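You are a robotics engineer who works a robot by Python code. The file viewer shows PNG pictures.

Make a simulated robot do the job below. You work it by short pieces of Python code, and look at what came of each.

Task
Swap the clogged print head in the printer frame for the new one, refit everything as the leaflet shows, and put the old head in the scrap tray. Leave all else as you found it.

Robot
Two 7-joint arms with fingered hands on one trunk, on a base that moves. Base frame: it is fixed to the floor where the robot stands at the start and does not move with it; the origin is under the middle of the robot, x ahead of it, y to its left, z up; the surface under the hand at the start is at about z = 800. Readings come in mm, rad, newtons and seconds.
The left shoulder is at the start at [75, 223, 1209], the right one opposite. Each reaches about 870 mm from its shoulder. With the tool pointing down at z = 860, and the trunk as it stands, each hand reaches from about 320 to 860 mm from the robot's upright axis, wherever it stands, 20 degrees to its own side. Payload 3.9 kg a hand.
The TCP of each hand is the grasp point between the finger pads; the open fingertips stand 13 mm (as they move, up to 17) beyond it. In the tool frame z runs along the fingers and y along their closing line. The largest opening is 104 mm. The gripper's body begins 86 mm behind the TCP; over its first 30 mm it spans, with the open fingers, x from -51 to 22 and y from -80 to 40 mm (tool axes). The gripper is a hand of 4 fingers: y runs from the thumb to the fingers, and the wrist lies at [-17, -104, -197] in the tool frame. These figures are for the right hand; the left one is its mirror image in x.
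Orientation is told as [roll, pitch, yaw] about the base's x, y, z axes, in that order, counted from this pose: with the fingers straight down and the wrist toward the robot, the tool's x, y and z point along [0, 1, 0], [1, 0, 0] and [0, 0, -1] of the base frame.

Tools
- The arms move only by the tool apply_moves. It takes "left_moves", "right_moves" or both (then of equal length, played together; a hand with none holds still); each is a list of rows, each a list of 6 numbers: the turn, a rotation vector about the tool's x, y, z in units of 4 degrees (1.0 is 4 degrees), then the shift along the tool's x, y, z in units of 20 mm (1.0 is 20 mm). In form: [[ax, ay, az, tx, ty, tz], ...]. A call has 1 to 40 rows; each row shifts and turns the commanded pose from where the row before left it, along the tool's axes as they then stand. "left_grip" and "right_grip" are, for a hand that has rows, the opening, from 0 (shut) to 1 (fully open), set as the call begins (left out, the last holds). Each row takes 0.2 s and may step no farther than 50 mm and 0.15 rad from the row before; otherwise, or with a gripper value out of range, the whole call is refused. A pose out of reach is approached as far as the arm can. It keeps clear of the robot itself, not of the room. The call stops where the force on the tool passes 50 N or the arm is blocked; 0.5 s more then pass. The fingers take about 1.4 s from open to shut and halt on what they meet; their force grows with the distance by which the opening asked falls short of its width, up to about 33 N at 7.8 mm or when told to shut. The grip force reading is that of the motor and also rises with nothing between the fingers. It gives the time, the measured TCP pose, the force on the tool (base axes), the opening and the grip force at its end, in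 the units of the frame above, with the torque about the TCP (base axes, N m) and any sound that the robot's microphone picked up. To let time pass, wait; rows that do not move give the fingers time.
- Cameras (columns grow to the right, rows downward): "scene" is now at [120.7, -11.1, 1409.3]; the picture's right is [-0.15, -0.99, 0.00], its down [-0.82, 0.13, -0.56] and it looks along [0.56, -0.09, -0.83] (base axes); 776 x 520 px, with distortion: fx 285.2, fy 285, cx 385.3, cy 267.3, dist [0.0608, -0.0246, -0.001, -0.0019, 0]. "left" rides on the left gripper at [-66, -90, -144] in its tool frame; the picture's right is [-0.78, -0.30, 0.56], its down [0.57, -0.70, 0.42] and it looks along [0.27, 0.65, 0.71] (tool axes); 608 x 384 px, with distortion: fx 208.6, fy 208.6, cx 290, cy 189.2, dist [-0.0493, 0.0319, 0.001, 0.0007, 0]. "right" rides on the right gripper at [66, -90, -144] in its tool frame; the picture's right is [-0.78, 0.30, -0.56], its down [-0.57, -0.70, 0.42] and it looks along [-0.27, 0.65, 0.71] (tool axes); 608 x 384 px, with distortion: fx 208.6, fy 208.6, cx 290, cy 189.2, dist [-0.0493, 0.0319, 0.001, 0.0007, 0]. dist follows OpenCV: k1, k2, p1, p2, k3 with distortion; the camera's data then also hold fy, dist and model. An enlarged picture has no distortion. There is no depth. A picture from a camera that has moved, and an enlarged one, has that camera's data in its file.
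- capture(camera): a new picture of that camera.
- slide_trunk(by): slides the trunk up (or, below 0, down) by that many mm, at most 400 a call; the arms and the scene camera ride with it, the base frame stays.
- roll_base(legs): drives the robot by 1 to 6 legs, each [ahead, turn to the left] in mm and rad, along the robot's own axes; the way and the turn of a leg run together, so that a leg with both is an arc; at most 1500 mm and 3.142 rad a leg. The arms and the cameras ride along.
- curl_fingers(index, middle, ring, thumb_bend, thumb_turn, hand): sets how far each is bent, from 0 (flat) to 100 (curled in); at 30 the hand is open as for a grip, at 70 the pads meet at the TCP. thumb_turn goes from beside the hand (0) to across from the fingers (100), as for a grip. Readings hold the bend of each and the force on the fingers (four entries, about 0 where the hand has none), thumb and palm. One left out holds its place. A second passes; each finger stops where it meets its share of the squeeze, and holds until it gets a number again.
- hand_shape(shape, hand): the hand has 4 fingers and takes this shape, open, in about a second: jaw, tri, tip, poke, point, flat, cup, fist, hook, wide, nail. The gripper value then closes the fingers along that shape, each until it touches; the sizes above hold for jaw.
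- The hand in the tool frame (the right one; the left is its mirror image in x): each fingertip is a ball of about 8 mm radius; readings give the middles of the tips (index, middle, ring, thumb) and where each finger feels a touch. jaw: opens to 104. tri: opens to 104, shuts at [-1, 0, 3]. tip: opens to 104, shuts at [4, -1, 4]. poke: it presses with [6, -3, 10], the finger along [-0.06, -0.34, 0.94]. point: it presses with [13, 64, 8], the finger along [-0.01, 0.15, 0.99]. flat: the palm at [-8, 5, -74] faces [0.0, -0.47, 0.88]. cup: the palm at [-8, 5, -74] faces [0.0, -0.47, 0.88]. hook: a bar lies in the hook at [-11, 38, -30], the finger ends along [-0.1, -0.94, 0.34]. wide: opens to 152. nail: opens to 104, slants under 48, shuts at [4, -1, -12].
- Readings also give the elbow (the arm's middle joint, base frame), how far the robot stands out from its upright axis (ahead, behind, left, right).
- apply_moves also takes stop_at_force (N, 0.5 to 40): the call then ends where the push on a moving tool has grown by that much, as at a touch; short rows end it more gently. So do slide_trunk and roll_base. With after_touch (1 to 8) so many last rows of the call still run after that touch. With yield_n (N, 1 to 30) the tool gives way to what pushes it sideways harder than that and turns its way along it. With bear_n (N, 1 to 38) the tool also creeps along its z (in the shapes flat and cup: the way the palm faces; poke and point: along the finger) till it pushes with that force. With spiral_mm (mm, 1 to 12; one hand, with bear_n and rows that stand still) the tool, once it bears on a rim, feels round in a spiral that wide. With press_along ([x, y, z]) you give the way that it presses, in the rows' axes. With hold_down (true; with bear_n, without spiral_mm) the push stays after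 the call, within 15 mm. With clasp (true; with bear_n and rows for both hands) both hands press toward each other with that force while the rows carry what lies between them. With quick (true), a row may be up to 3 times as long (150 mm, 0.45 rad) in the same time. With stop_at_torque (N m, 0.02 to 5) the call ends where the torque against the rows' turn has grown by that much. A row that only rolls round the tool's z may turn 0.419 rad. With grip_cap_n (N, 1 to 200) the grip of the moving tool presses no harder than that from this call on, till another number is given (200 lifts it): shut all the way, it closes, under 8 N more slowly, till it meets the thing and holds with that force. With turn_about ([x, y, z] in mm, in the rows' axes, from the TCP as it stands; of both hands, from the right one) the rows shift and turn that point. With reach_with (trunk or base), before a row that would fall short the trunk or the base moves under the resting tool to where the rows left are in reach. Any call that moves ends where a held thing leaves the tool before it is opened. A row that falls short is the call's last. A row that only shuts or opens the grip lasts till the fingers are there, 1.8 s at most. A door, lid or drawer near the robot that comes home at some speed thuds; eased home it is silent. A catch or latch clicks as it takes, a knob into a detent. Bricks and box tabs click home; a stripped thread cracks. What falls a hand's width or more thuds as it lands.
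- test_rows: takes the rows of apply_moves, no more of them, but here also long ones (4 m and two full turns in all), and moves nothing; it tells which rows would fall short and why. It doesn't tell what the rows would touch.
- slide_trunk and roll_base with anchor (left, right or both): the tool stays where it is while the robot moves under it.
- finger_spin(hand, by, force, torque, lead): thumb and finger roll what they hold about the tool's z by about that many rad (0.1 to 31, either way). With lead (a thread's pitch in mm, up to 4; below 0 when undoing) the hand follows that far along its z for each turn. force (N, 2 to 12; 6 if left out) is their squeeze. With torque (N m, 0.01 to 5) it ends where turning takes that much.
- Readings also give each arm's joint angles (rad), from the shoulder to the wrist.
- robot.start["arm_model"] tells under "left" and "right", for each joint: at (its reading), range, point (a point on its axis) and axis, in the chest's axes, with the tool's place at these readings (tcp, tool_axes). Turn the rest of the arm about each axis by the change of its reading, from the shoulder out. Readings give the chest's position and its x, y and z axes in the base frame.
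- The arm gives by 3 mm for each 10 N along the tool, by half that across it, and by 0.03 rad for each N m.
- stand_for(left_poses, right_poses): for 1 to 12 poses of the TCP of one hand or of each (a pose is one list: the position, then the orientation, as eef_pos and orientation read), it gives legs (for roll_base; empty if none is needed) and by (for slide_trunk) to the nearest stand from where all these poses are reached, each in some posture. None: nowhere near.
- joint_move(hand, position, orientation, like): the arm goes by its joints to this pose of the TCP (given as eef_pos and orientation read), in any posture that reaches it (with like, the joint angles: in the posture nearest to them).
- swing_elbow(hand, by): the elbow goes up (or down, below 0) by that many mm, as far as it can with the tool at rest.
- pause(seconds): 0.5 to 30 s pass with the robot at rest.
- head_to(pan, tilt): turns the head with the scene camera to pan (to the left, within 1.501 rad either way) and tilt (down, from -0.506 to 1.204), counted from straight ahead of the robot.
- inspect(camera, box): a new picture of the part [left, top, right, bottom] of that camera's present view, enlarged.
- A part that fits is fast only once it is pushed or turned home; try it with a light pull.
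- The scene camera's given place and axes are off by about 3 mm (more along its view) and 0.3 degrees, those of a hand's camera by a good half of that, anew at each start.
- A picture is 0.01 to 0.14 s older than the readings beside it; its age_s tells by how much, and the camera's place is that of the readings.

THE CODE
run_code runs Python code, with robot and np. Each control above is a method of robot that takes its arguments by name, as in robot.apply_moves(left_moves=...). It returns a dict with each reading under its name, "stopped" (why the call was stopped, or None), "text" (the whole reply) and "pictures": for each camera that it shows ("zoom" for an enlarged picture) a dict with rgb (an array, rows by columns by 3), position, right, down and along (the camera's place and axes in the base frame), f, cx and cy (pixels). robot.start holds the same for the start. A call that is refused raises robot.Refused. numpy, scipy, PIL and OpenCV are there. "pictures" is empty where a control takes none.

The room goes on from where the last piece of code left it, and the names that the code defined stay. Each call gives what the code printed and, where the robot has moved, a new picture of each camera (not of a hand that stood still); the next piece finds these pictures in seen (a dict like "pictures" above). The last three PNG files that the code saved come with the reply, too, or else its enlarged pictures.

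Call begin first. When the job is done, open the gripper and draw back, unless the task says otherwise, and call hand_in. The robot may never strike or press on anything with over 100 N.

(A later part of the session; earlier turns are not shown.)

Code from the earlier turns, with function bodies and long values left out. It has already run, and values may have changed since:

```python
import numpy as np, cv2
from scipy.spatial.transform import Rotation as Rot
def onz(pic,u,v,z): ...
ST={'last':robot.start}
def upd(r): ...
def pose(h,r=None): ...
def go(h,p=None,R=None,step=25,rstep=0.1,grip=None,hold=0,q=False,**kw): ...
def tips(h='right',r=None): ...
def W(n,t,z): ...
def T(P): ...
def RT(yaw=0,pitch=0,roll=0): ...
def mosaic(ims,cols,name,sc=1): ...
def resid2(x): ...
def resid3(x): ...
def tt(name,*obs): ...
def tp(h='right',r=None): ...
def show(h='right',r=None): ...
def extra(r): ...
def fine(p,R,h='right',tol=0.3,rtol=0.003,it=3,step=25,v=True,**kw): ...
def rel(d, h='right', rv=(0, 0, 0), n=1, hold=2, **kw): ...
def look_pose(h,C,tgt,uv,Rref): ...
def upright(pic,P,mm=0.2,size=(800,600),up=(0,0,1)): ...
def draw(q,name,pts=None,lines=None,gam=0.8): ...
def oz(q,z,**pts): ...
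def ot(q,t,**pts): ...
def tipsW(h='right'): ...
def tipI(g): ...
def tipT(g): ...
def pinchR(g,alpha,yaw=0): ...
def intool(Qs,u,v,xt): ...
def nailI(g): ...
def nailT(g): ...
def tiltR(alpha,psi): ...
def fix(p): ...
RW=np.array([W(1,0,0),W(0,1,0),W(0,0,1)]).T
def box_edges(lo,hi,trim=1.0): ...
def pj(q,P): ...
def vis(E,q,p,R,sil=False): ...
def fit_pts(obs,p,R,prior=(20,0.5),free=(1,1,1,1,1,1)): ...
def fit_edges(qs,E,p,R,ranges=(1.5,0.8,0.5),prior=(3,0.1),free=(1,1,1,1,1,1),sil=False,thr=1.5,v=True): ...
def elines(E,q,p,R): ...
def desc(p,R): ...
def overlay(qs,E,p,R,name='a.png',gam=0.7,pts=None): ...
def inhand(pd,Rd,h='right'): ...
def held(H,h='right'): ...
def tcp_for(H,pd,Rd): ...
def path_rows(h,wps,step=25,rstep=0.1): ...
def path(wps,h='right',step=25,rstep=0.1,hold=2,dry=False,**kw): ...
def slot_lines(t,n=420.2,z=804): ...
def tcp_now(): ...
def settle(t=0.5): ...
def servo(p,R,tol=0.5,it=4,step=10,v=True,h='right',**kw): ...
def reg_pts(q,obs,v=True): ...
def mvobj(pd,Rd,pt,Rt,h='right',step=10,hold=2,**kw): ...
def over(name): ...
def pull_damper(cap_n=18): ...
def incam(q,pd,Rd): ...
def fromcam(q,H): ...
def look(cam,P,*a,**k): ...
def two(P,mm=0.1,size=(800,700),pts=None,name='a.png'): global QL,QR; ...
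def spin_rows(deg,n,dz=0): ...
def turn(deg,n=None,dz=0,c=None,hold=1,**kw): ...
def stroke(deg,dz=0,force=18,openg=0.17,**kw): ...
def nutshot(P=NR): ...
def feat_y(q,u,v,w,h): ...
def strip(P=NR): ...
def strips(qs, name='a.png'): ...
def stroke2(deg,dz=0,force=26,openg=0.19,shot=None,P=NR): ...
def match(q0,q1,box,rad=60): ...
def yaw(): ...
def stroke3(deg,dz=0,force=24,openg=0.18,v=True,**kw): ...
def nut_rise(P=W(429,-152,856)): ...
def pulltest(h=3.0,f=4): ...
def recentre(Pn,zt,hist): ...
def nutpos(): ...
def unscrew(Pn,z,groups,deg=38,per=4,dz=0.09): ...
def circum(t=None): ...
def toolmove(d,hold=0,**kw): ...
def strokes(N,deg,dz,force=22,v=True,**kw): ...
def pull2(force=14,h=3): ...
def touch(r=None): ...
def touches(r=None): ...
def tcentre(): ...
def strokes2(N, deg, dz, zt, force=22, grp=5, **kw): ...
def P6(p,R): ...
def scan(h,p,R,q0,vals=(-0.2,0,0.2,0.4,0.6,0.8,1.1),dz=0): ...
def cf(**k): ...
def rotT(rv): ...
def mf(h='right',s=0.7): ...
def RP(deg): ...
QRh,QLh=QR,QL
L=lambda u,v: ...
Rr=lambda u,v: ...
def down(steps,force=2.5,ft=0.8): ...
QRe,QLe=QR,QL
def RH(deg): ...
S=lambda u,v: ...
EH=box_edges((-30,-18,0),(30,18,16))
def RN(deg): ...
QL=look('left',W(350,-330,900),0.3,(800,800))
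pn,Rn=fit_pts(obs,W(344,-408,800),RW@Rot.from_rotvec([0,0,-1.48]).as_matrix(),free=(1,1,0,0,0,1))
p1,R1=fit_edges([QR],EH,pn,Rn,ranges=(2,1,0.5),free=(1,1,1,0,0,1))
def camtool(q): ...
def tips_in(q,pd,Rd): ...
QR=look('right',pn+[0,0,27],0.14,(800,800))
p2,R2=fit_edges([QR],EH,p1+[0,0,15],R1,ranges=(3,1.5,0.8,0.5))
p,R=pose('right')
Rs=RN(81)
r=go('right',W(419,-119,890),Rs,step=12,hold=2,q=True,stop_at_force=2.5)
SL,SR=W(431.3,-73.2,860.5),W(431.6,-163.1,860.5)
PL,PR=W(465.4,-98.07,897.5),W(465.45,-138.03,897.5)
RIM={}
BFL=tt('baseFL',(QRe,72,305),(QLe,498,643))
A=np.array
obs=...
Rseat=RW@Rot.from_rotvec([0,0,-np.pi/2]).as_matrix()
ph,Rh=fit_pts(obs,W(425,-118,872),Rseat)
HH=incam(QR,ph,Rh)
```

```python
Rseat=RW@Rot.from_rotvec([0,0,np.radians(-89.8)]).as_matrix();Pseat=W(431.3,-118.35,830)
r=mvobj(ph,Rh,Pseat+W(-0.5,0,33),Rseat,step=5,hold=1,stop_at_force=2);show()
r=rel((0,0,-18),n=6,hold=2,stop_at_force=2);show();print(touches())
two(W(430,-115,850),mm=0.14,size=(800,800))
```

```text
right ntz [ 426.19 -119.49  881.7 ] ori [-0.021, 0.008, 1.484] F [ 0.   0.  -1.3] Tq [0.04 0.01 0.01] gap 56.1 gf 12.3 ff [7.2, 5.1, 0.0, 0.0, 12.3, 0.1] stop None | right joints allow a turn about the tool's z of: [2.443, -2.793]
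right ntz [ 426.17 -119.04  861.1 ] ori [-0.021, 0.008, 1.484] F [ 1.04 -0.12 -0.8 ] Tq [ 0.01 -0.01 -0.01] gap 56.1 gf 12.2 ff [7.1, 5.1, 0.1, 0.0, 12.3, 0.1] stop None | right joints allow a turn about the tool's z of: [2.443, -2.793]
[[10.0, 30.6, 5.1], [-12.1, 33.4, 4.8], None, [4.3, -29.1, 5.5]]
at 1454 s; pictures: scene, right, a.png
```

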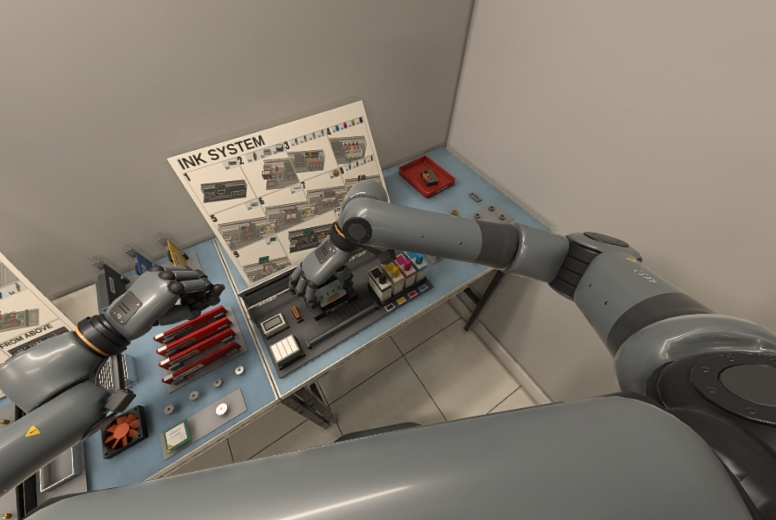

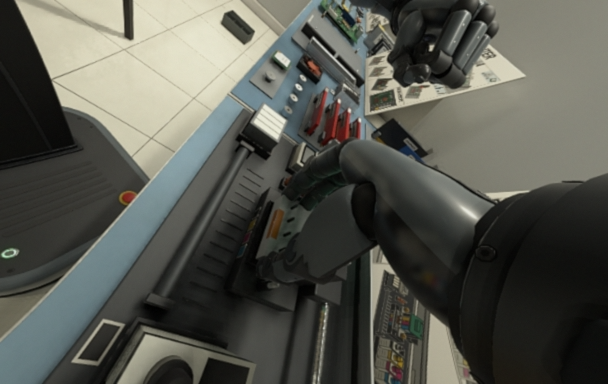

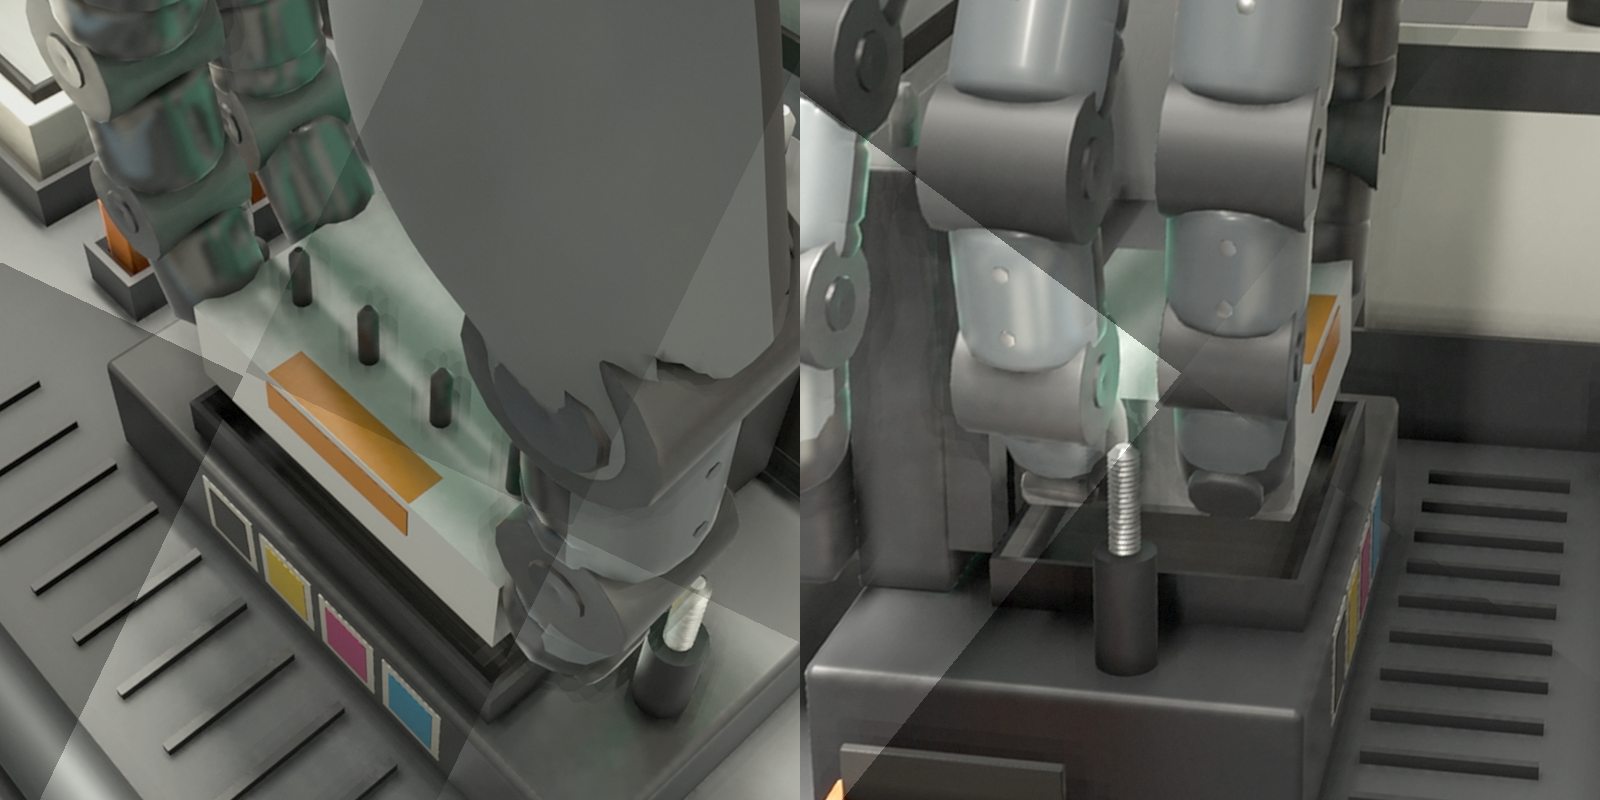

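```python
reg_pts(QR,[(SR,(702,581)),(RIM['FL'],(191,401)),(BFL,(108,365))])
reg_pts(QL,[(SL,(323,445)),(RIM['BL'],(190,557)),(RIM['FL'],(509,579)),(RIM['FR'],(565,401)),(BFL,(502,712))])
def hobs(h=16,b=0):
  return [(QR,(-30,-18,h),A((194,308))),(QR,(-30,-18,b),A((203,372))),(QR,(30,-18,b),A((493,648))),(QR,(30,-18,h),A((501,586))),
(QR,(-21,-5.9,h+10.2),A((299,248))),(QR,(-7,-5.9,h+10.2),A((368,306))),(QR,(7,-5.9,h+10.2),A((442,369))),(QR,(-21,-5.9,h),A((302,299))),(QR,(-7,-5.9,h),A((369,357))),(QR,(7,-5.9,h),A((440,420))),
(QL,(-30,-18,b),A((493,519))),(QL,(30,-18,h),A((552,260))),(QL,(30,-18,b),A((550,356))),(QL,(-30,18,b),A((224,502)))]
for b in(0,0.5,1,1.5):
    ph,Rh=fit_pts(hobs(16,b),Pseat+[0,0,15],Rseat);print(b,T(ph),np.degrees(Rot.from_matrix(RW.T@Rh@Rseat.T@RW).as_rotvec()))
ph,Rh=fit_pts(hobs(16,1),Pseat+[0,0,15],Rseat)
print(tips_in(QR,ph,Rh))
p3,R3=fromcam(QR,HH);print('from last in-hand',T(p3),np.degrees(Rot.from_matrix(RW.T@R3@Rseat.T@RW).as_rotvec()))
EH1=box_edges((-30,-18,1),(30,18,16))
overlay([QR,QL],EH1,ph,Rh)
```

```text
reg right [-1.44  2.08 -1.04] res [-0.1  -0.09  0.07  0.51 -0.03 -0.41]
reg left [ 0.16 -1.46 -0.43] res [ 0.17 -0.08  0.32 -0.23 -0.3   0.42  0.1  -0.13 -0.29  0.02]
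pt rms mm 0.34
0 [ 430.64 -118.42  844.83] [-0.3  -0.39  0.51]
pt rms mm 0.26
0.5 [ 430.63 -118.35  844.57] [-0.47 -0.06  0.5 ]
pt rms mm 0.2
1 [ 430.62 -118.23  844.24] [-0.51  0.25  0.48]
pt rms mm 0.18
1.5 [ 430.63 -118.1   843.88] [-0.53  0.51  0.45]
pt rms mm 0.2
[[-36.1 -10.2  10.7]
 [-36.9   9.8  12.1]
 [-63.1  38.6  20.6]
 [ 34.9 -10.3  11.6]]
from last in-hand [ 430.87 -117.84  843.79] [-0.06 -0.04  0.33]
at 1454 s; pictures: a.png
```

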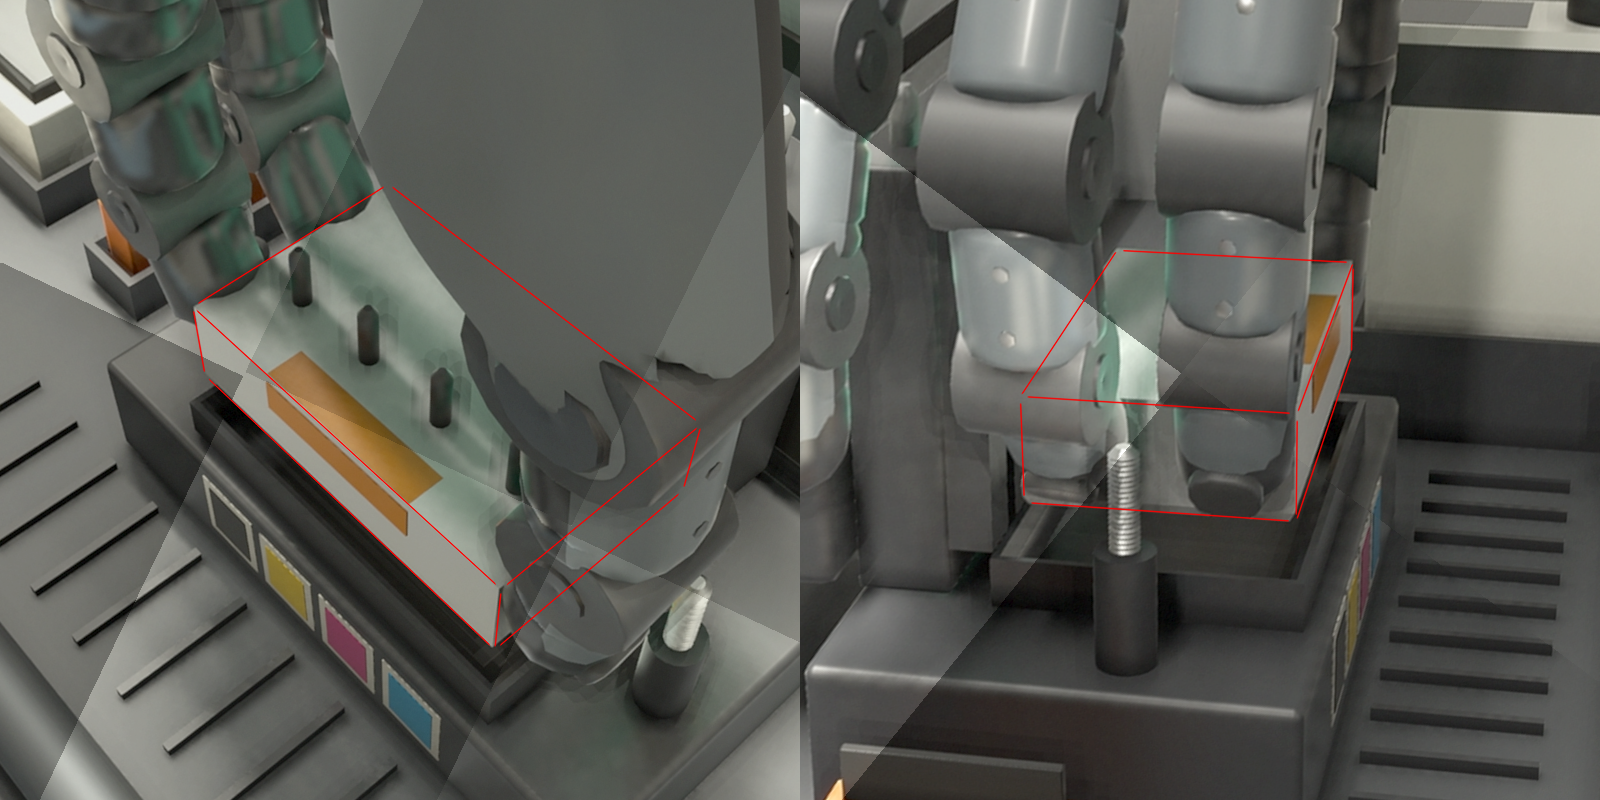

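```python
r=rel((0.6,-0.1,-4),n=2,hold=1,stop_at_force=2);show()
for i in range(10):
    r=rel((0,0,-1.0),n=1,hold=2,stop_at_force=2.5)
    F=T(np.array(r.get('right_mean force',r['right_force'])))
    print(tp()[0],F,r['right_wrist_torque'],r['right_finger forces'],r['stopped'],'heard' in r['text'],touches())
    if r['stopped'] or F[2]>1.5: break
two(W(430,-115,845),mm=0.14,size=(800,800))
```

```text
right ntz [ 427.67 -121.87  859.9 ] ori [-0.021, 0.008, 1.484] F [ 0.01 -0.98 -0.4 ] Tq [-0.04 -0.01  0.  ] gap 56.1 gf 11.8 ff [7.2, 5.1, 0.0, 0.0, 12.2, 0.1] stop None | right joints allow a turn about the tool's z of: [2.443, -2.793]
[ 426.42 -121.22  858.2 ] [ 0.02 -0.17 -0.48] [-0.01, -0.03, -0.02] [7.2, 5.1, 0.0, 0.0, 12.2, 0.1] None False [[10.2, 31.0, 5.0], [-12.0, 33.4, 4.6], None, [4.7, -28.8, 5.5]]
[ 426.69 -122.1   856.5 ] [-0.12 -0.01 -0.38] [-0.03, -0.01, 0.03] [7.2, 5.1, 0.0, 0.1, 12.2, 0.0] None False [[10.2, 31.1, 5.2], [-12.9, 33.4, 5.1], None, [3.6, -29.5, 5.0]]
[ 426.71 -121.57  855.2 ] [ 0.17 -0.25 -0.32] [0.0, 0.01, 0.01] [7.2, 5.0, 0.1, 0.0, 12.3, 0.0] None False [[10.5, 31.6, 5.2], [-12.7, 32.5, 4.6], None, [3.2, -29.4, 5.0]]
[ 426.84 -121.51  854.9 ] [ 0.36 -0.19 -0.9 ] [-0.01, -0.01, 0.0] [7.2, 5.1, 0.1, 0.0, 12.2, 0.1] None False [[9.5, 31.1, 4.8], [-12.5, 33.1, 5.2], None, [4.4, -29.2, 5.1]]
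[ 427.72 -121.24  854.1 ] [-0.35 -0.21 -0.71] [0.01, 0.0, 0.0] [7.2, 5.1, 0.0, 0.0, 12.2, 0.0] None False [[9.6, 30.9, 4.5], [-12.8, 33.0, 4.4], None, [3.7, -29.2, 5.6]]
[ 427.84 -120.21  853.3 ] [-0.17  0.43 -0.24] [0.0, -0.01, 0.02] [7.4, 5.1, 0.0, 0.1, 12.1, 0.0] None False [[10.1, 31.0, 4.7], [-12.0, 32.5, 5.3], None, [3.6, -28.9, 4.1]]
[ 427.39 -120.01  851.7 ] [-0.37  0.45  0.05] [0.0, 0.01, -0.02] [7.4, 5.2, 0.0, 0.0, 12.1, 0.0] None False [[10.0, 30.6, 5.0], [-12.4, 33.3, 5.0], None, [3.5, -29.1, 4.2]]
[ 427.12 -120.11  851.2 ] [ 0.06  0.79 -0.55] [-0.01, -0.04, -0.03] [7.4, 5.4, 0.1, 0.0, 12.1, 0.0] None False [[9.4, 31.0, 5.2], [-11.7, 33.0, 5.0], None, [4.0, -29.3, 5.6]]
[ 428.08 -119.66  849.  ] [-0.    0.17 -0.2 ] [0.01, 0.0, 0.0] [7.3, 5.3, 0.0, 0.0, 12.3, 0.0] None False [[9.6, 31.8, 5.7], [-11.0, 33.1, 5.3], None, [4.3, -29.2, 5.3]]
[ 428.05 -120.73  848.6 ] [-0.11  0.11  1.09] [0.06, 0.0, 0.02] [7.1, 6.7, 0.0, 0.1, 12.5, 0.0] None False [[9.8, 30.9, 4.5], [-12.3, 33.6, 6.3], None, [4.0, -28.9, 5.0]]
at 1463 s; pictures: scene, right, a.png
```

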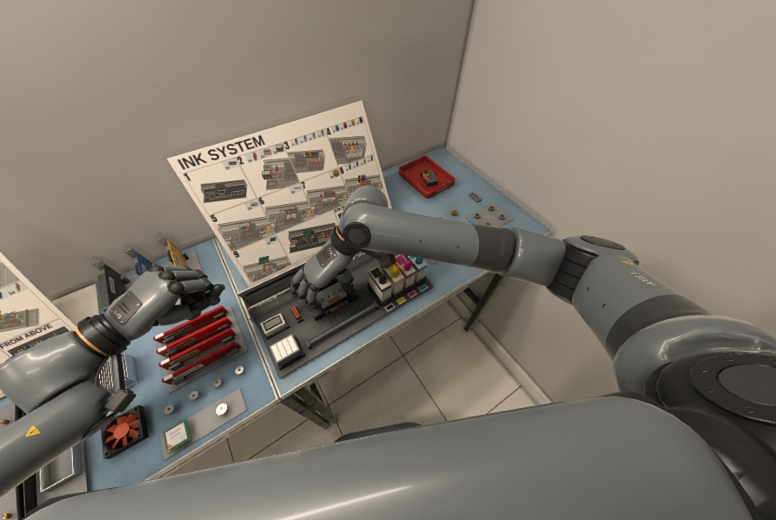

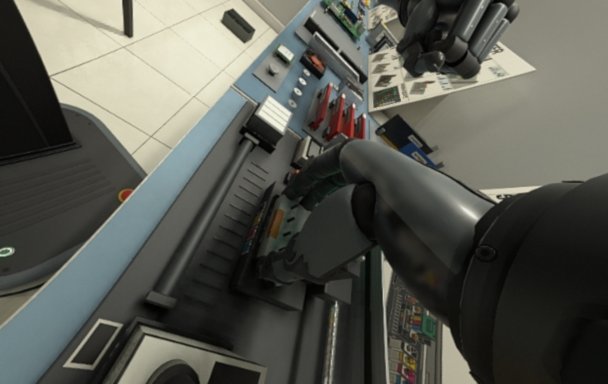

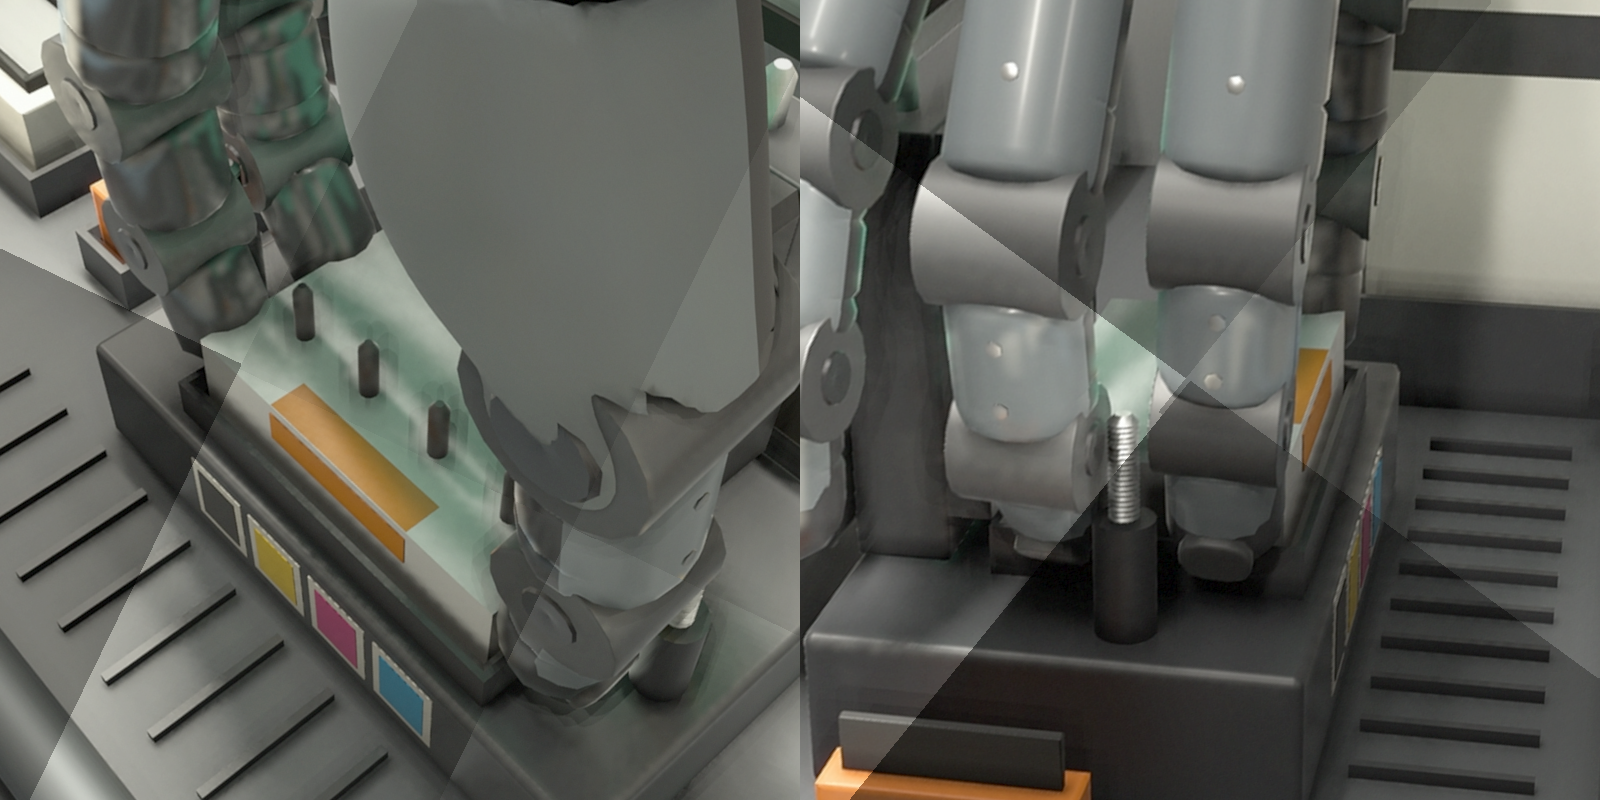

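```python
cf(index=46,middle=43,thumb_bend=46)
print(mf(),ST['last']['right_finger forces'],touches())
r=rel((0,0,8),n=4,hold=1,stop_at_force=3);show();print(touches())
r=rel((0,0,45),n=5,hold=2,stop_at_force=3);show()
two(W(430,-115,845),mm=0.14,size=(800,800))
```

```text
[47.0, 45.0, 20.0, 50.0, 98.0] gap 61.3 [[10.4, 39.0, 4.8], [-10.8, 39.8, 4.6], [-35.1, 72.9, -4.7], [3.3, -37.9, 2.0]] ff [0.1, 0.3, 0.1, 0.1, 1.5, 0.0] gf 0.8 |  ['right_touch: [-, -, -, [-4.4, -41.0, 2.9]]']
[-1.09  1.41  0.06] [0.5, 0.1, 0.0, 0.0, 1.5, 0.0] [[9.8, 32.1, 7.3], None, None, [-5.0, -41.6, 2.9]]
right ntz [ 426.61 -120.54  856.3 ] ori [-0.021, 0.009, 1.481] F [0.27 0.87 0.1 ] Tq [ 0.02 -0.01  0.01] gap 63.7 gf 0.1 ff [0.0, 0.0, 0.0, 0.0, 0.0, 0.0] stop None | right joints allow a turn about the tool's z of: [2.443, -2.793]
[None, None, None, None]
right ntz [ 426.99 -120.92  900.4 ] ori [-0.021, 0.008, 1.481] F [-0.11 -0.5  -1.3 ] Tq [-0.02  0.01  0.02] gap 64.2 gf 0.0 ff [0.1, 0.0, 0.0, 0.0, 0.0, 0.1] stop None | right joints allow a turn about the tool's z of: [2.269, -2.793]
at 1469 s; pictures: scene, right, a.png
```

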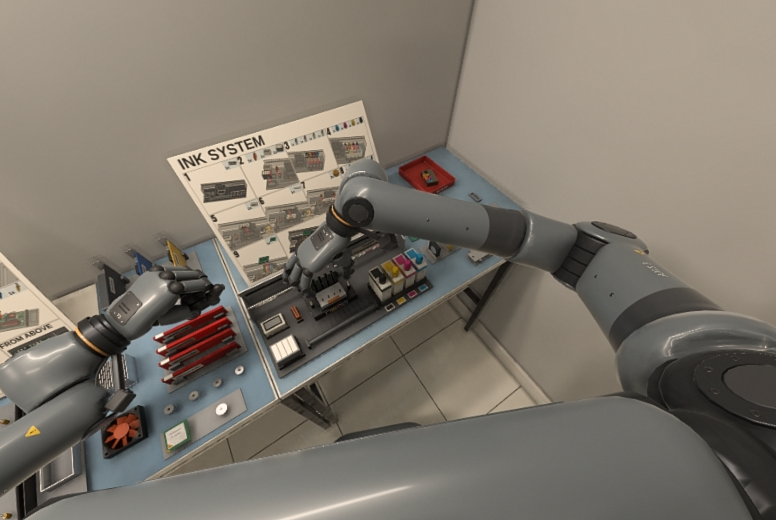

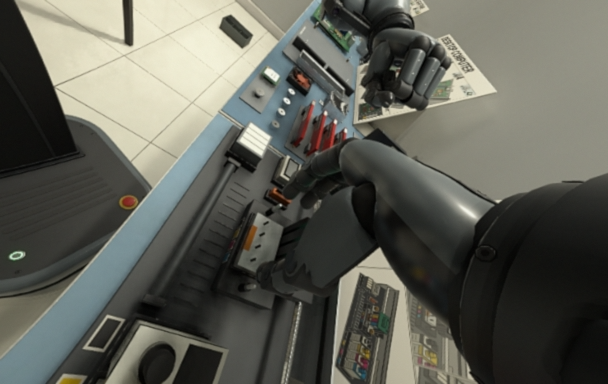

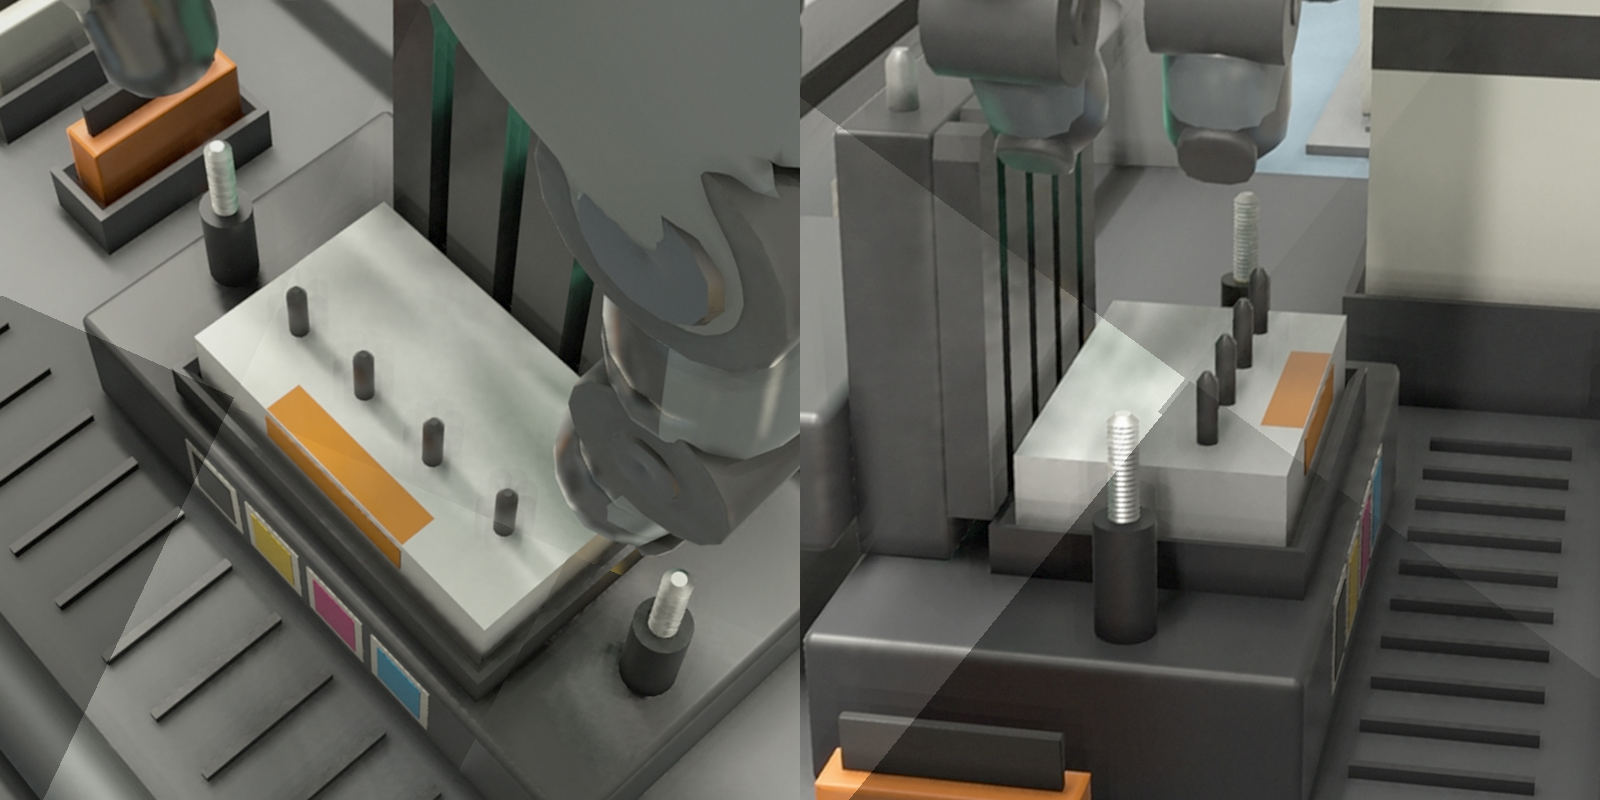

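```python
reg_pts(QR,[(SL,(217,148)),(SR,(679,579)),(RIM['FL'],(173,374)),(RIM['FR'],(479,683)),(BFL,(84,320))])
reg_pts(QL,[(SL,(323,412)),(SR,(446,194)),(RIM['BL'],(190,524)),(RIM['FL'],(508,548)),(RIM['FR'],(567,368)),(BFL,(502,680))])
for nm,a,b in(('FL',(195,336),(489,474)),('BL',(385,202),(215,455)),('FR',(484,631),(547,316)),('K',(296,289),(407,372)),('Y',(363,352),(426,334)),('M',(433,420),(443,299)),('C',(507,491),(460,267))):
    tt(nm,(QR,)+a,(QL,)+b)
obs=[(QR,(-30,-18,16),A((195,336))),(QR,(-30,18,16),A((385,202))),(QR,(30,-18,16),A((484,631))),(QL,(-30,-18,16),A((489,474))),(QL,(-30,18,16),A((215,455))),(QL,(30,-18,16),A((547,316))),(QL,(30,18,16),A((313,301)))]
ph,Rh=fit_pts(obs,Pseat,Rseat);print(T(ph),np.degrees(Rot.from_matrix(RW.T@Rh@Rseat.T@RW).as_rotvec()))
overlay([QR,QL],EH1,Pseat,Rseat)
```

```text
reg right [-0.66  0.3  -0.41] res [-0.07 -0.28 -0.06  0.14  0.2  -0.14 -0.34  0.19  0.25  0.1 ]
reg left [ 0.03 -0.78 -0.05] res [ 0.13  0.02  0.19 -0.18  0.25 -0.11 -0.15  0.29 -0.12 -0.05 -0.29  0.03]
FL [413.41 -88.71 847.  ] [0.19, 0.19]
BL [449.49 -88.47 846.74] [0.03, 0.03]
FR [ 413.77 -148.52  846.69] [0.06, 0.06]
K [425.59 -97.41 856.71] [0.01, 0.01]
Y [ 425.65 -111.3   856.87] [0.09, 0.09]
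M [ 425.69 -125.3   856.9 ] [0.04, 0.04]
C [ 425.67 -139.3   856.92] [0.12, 0.12]
pt rms mm 0.09
[ 431.56 -118.47  830.76] [0.2  0.24 0.1 ]
at 1469 s; pictures: a.png
```

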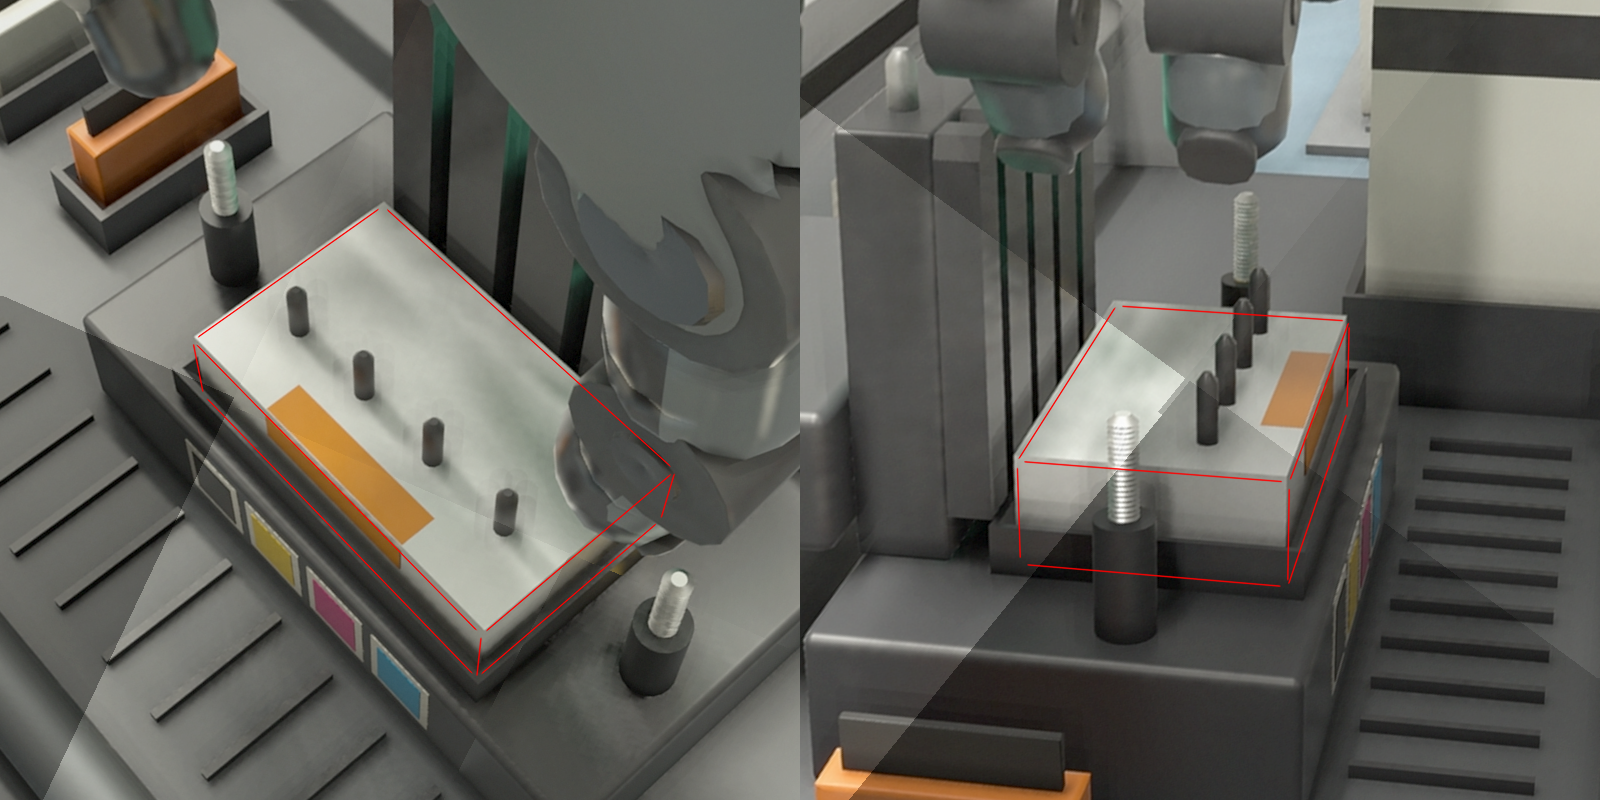

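```python
r=upd(robot.apply_moves(right_moves=[[0]*6],grip_cap_n=33))
cf(index=28,thumb_bend=26)
cf(middle=62)
r=upd(robot.pause(seconds=0.5));print(r['right_fingertips'],[T(x) for x in tipsW()])
Rp_=RT(np.radians(86))
tm=tips()[1]
Pp=W(438.2,-114,846+7.4)-Rp_@tm
print(T(Pp),[T(Pp+Rp_@x) for x in tips()])
r=go('right',Pp+[0,0,14],Rp_,step=10,hold=2,q=True,stop_at_force=2.5);show()
two(W(432,-112,858),mm=0.16,size=(800,800),pts=list(tipsW()))
```

```text
[30.0, 43.0, 20.0, 36.0, 98.0] gap 108.6 [[11.9, 59.6, 1.4], [-11.0, 43.0, 3.4], [-35.1, 72.9, -4.7], [-1.1, -62.7, -0.1]] ff [0.0, 0.0, 0.1, 0.0, 0.0, 0.0] gf 0.1 |  []
[28.0, 61.0, 20.0, 36.0, 98.0] gap 111.1 [[13.6, 62.1, 1.6], [-11.4, 18.9, 4.5], [-35.1, 72.9, -4.7], [-1.1, -62.7, -0.1]] ff [0.0, 0.0, 0.0, 0.0, 0.0, 0.0] gf 0.1 |  []
[[13.6, 62.1, 1.6], [-11.4, 18.9, 4.5], [-35.1, 72.9, -4.7], [-0.6, -64.1, 0.2]] [array([418.99, -57.74, 897.92]), array([ 440.07, -103.03,  895.89]), array([468.33, -51.28, 905.15]), array([ 421.79, -184.69,  900.63])]
[ 425.51 -132.06  857.9 ] [array([416.27, -69.16, 856.3 ]), array([ 438.2, -114. ,  853.4]), array([465.61, -61.78, 862.6 ]), array([ 421.64, -196.04,  857.7 ])]
right ntz [ 425.79 -131.96  872.3 ] ori [-0.003, 0.0, 1.501] F [ 0.79  0.31 -0.1 ] Tq [-0.01  0.02  0.03] gap 111.2 gf 0.1 ff [0.0, 0.1, 0.1, 0.1, 0.1, 0.0] stop None | right joints allow a turn about the tool's z of: [2.443, -2.793]
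at 1473 s; pictures: scene, right, a.png
```

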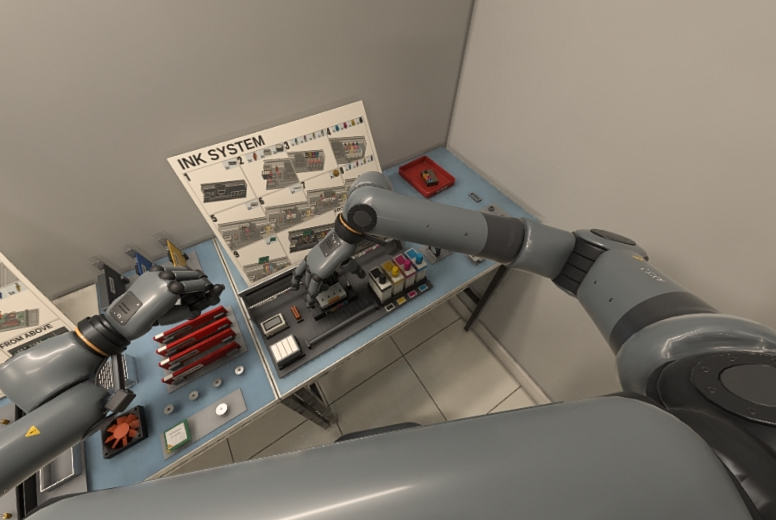

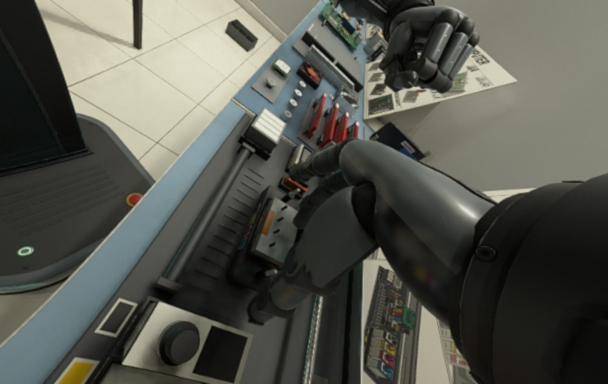

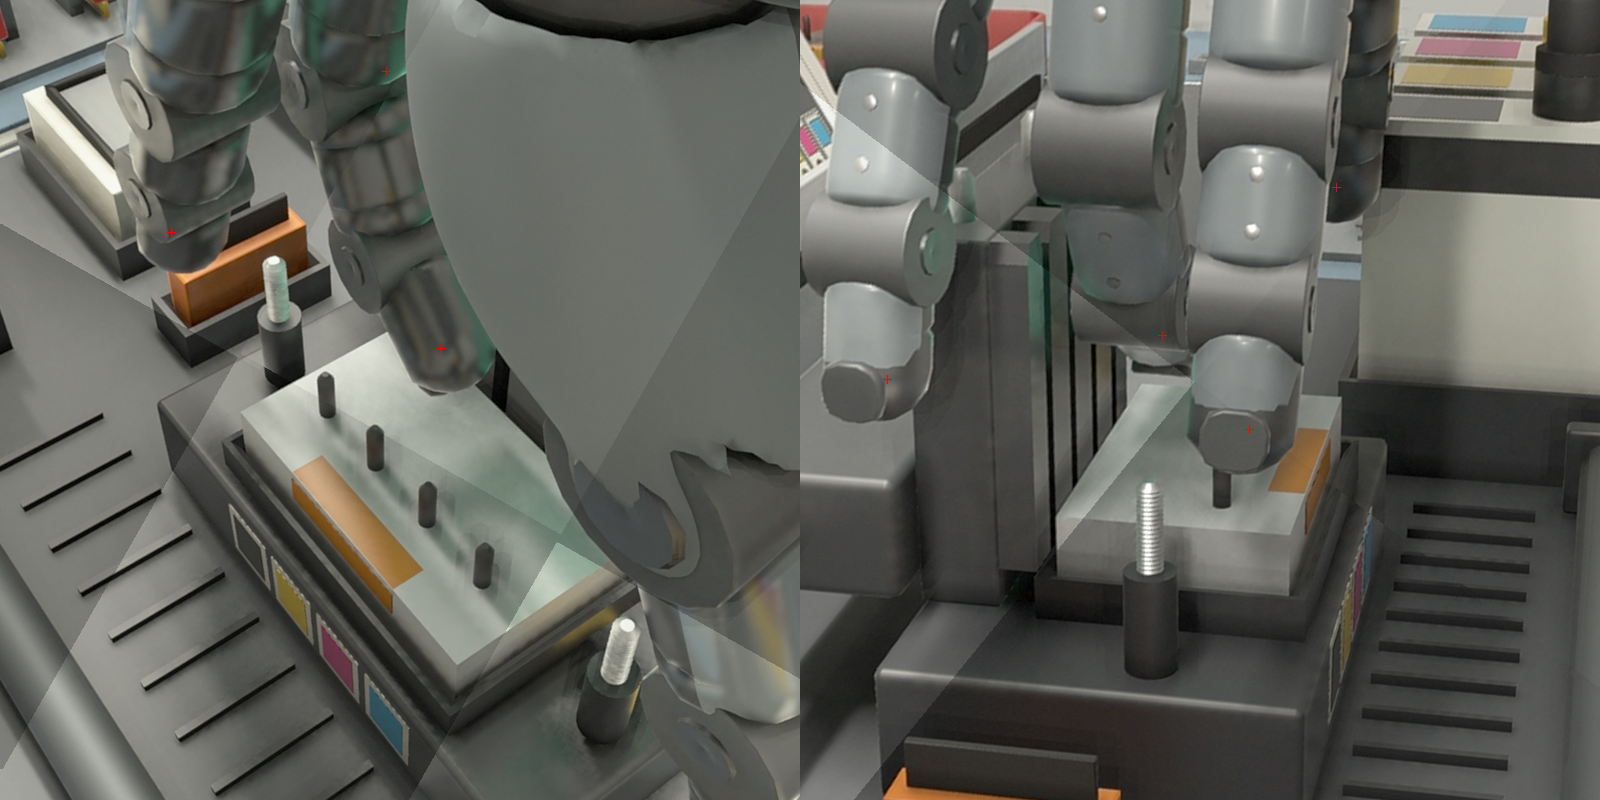

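```python
cf(thumb_bend=35)
Qb=look('left',W(431,-110,846),0.08,(800,600))
r=rel((0,0,-9),n=2,hold=0,stop_at_force=2);print(r['stopped'])
for i in range(14):
    r=rel((0,0,-1.0),n=1,hold=2,stop_at_force=8)
    F=T(np.array(r.get('right_mean force',r['right_force'])))
    print(tp()[0],F,r['right_finger forces'],r['stopped'],'heard' in r['text'] and extra(r),touches())
    if r['stopped'] or F[2]>10: break
r=rel((0,0,35),n=4,hold=2);show()
Qa=look('left',W(431,-110,846),0.08,(800,600))
mosaic([draw(Qb,'a.png'),draw(Qa,'a.png')],2,'a.png')
```

```text
[28.0, 62.0, 20.0, 36.0, 98.0] gap 102.1 [[13.6, 62.1, 1.6], [-11.4, 18.9, 4.5], [-35.1, 72.9, -4.7], [-0.3, -55.4, 3.1]] ff [0.0, 0.1, 0.0, 0.1, 0.0, 0.0] gf 0.1 |  []
None
[ 424.69 -131.48  864.3 ] [-0.11  0.39  0.02] [0.1, 0.1, 0.0, 0.1, 0.0, 0.1] None False [None, None, None, None]
[ 425.87 -131.78  862.4 ] [-0.49 -0.03  0.14] [0.1, 0.0, 0.0, 0.1, 0.0, 0.0] None False [None, None, None, None]
[ 425.9  -131.46  860.3 ] [-0.13  0.17  0.46] [0.1, 0.0, 0.0, 0.1, 0.1, 0.1] None False [None, None, None, None]
[ 426.18 -132.57  859.6 ] [ 0.08 -0.29  0.03] [0.0, 0.0, 0.0, 0.1, 0.1, 0.0] None False [None, None, None, None]
[ 425.01 -133.26  859.5 ] [-0.11  0.42 -0.29] [0.1, 0.0, 0.0, 0.0, 0.0, 0.0] None False [None, None, None, None]
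[ 425.14 -133.2   859.3 ] [-0.39  0.32 -0.19] [0.0, 0.0, 0.0, 0.0, 0.0, 0.0] None False [None, None, None, None]
[ 425.49 -131.39  856.4 ] [-0.19  0.25  2.5 ] [0.0, 3.4, 0.0, 0.0, 0.0, 0.0] None False [None, [-9.2, 14.4, 12.1], None, None]
[ 425.67 -131.47  856.4 ] [-0.67 -0.39  4.24] [0.0, 4.2, 0.0, 0.0, 0.0, 0.1] None False [None, [-9.7, 16.2, 12.4], None, None]
[ 425.9  -129.94  857.9 ] [-0.61  0.3   6.24] [0.0, 4.2, 0.1, 0.0, 0.0, 0.1] None False [None, [-10.2, 15.3, 11.1], None, None]
[ 425.93 -129.62  858.4 ] [-0.93  0.96  8.66] [0.1, 6.0, 0.0, 0.0, 0.0, 0.0] None False [None, [-9.4, 16.2, 11.9], None, None]
[ 427.56 -131.64  857.4 ] [0.37 1.92 8.89] [0.0, 8.2, 0.1, 0.1, 0.1, 0.0] None False [None, [-9.3, 12.4, 11.5], None, None]
[ 425.02 -128.46  857.5 ] [0.69 1.13 9.79] [0.0, 10.5, 0.0, 0.0, 0.0, 0.0] None False [None, [-9.5, 8.8, 11.4], None, None]
[ 427.18 -129.51  856.6 ] [-0.   -1.83 10.01] [0.1, 10.3, 0.0, 0.0, 0.0, 0.0] None False [None, [-9.0, 13.2, 11.3], None, None]
right ntz [ 426.53 -131.52  885.8 ] ori [-0.002, 0.006, 1.501] F [0.47 0.34 0.4 ] Tq [-0.02 -0.    0.01] gap 102.1 gf 0.0 ff [0.0, 0.0, 0.0, 0.0, 0.1, 0.0] stop None | right joints allow a turn about the tool's z of: [2.269, -2.793]
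at 1489 s; pictures: scene, right, a.png
```

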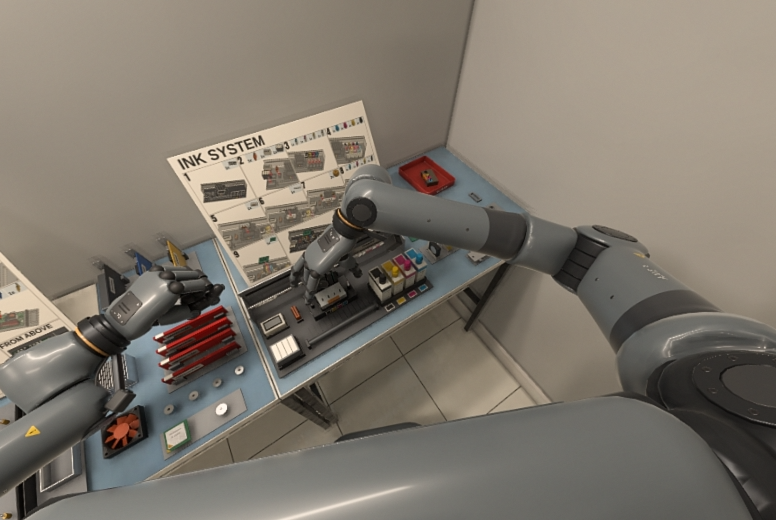

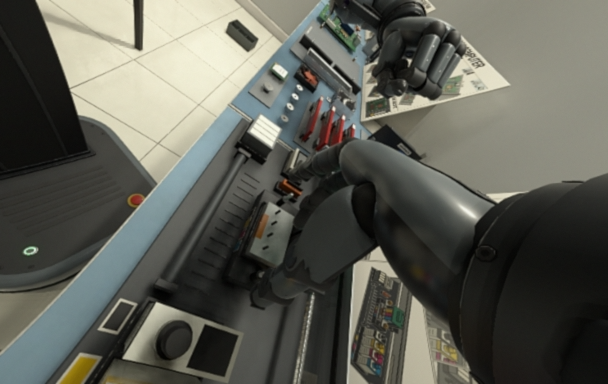

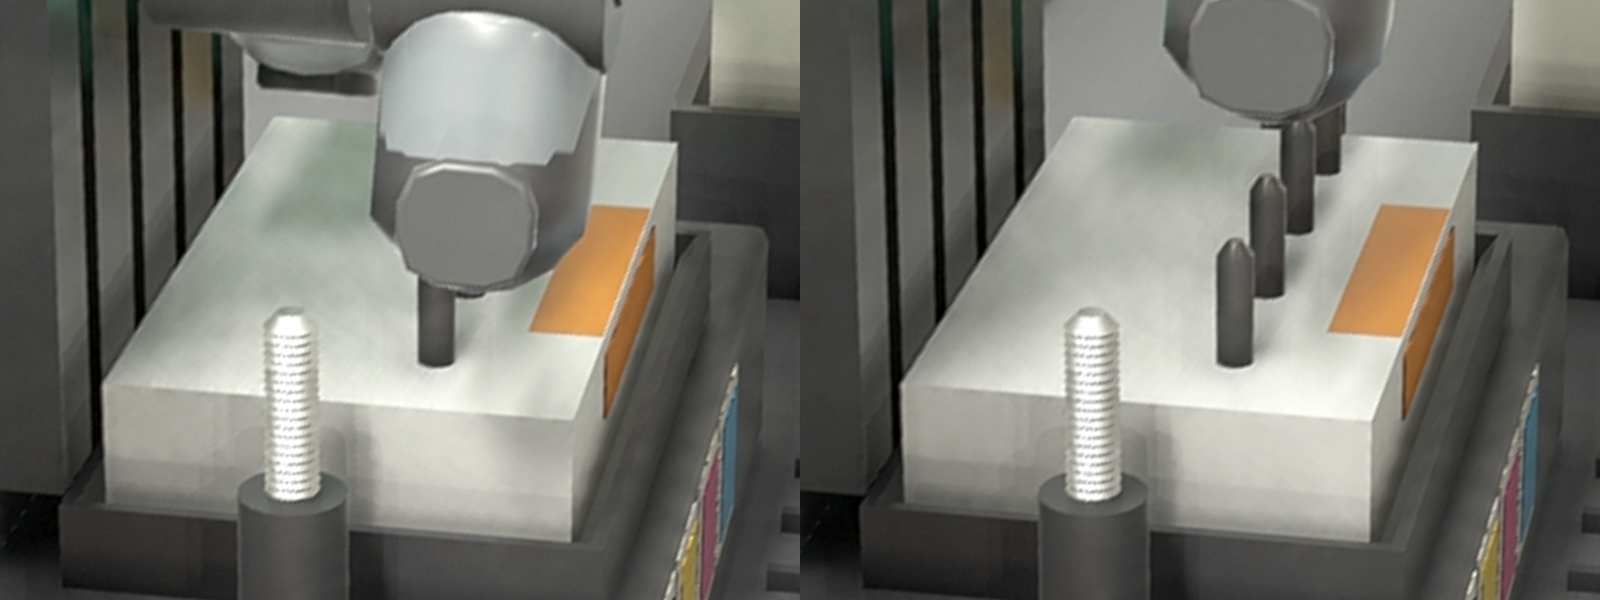

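```python
Pc=W(431,-110,846)
qa=dict(Qa);qb=dict(QLh)
reg_pts(qa,[(SL,(292,311)),(RIM['BL'],(60,505)),(RIM['FL'],(607,549)),(RIM['FR'],(712,233))])
reg_pts(qb,[(SL,(337,420)),(RIM['BL'],(219,515)),(RIM['FL'],(499,541)),(RIM['FR'],(551,380))])
u1=upright(qb,Pc,0.08,(800,600));u2=upright(qa,Pc,0.08,(800,600))
overlay([u1,u2],EH1,Pseat+[0,0,0.5],Rseat)
```

```text
reg left [ 0.06 -1.45 -0.25] res [-0.05 -0.01  0.2  -0.23 -0.01  0.1  -0.13  0.13]
reg left [-0.1   0.23  0.17] res [-0.05 -0.16  0.11  0.27 -0.1   0.02  0.04 -0.12]
at 1489 s; pictures: a.png
```

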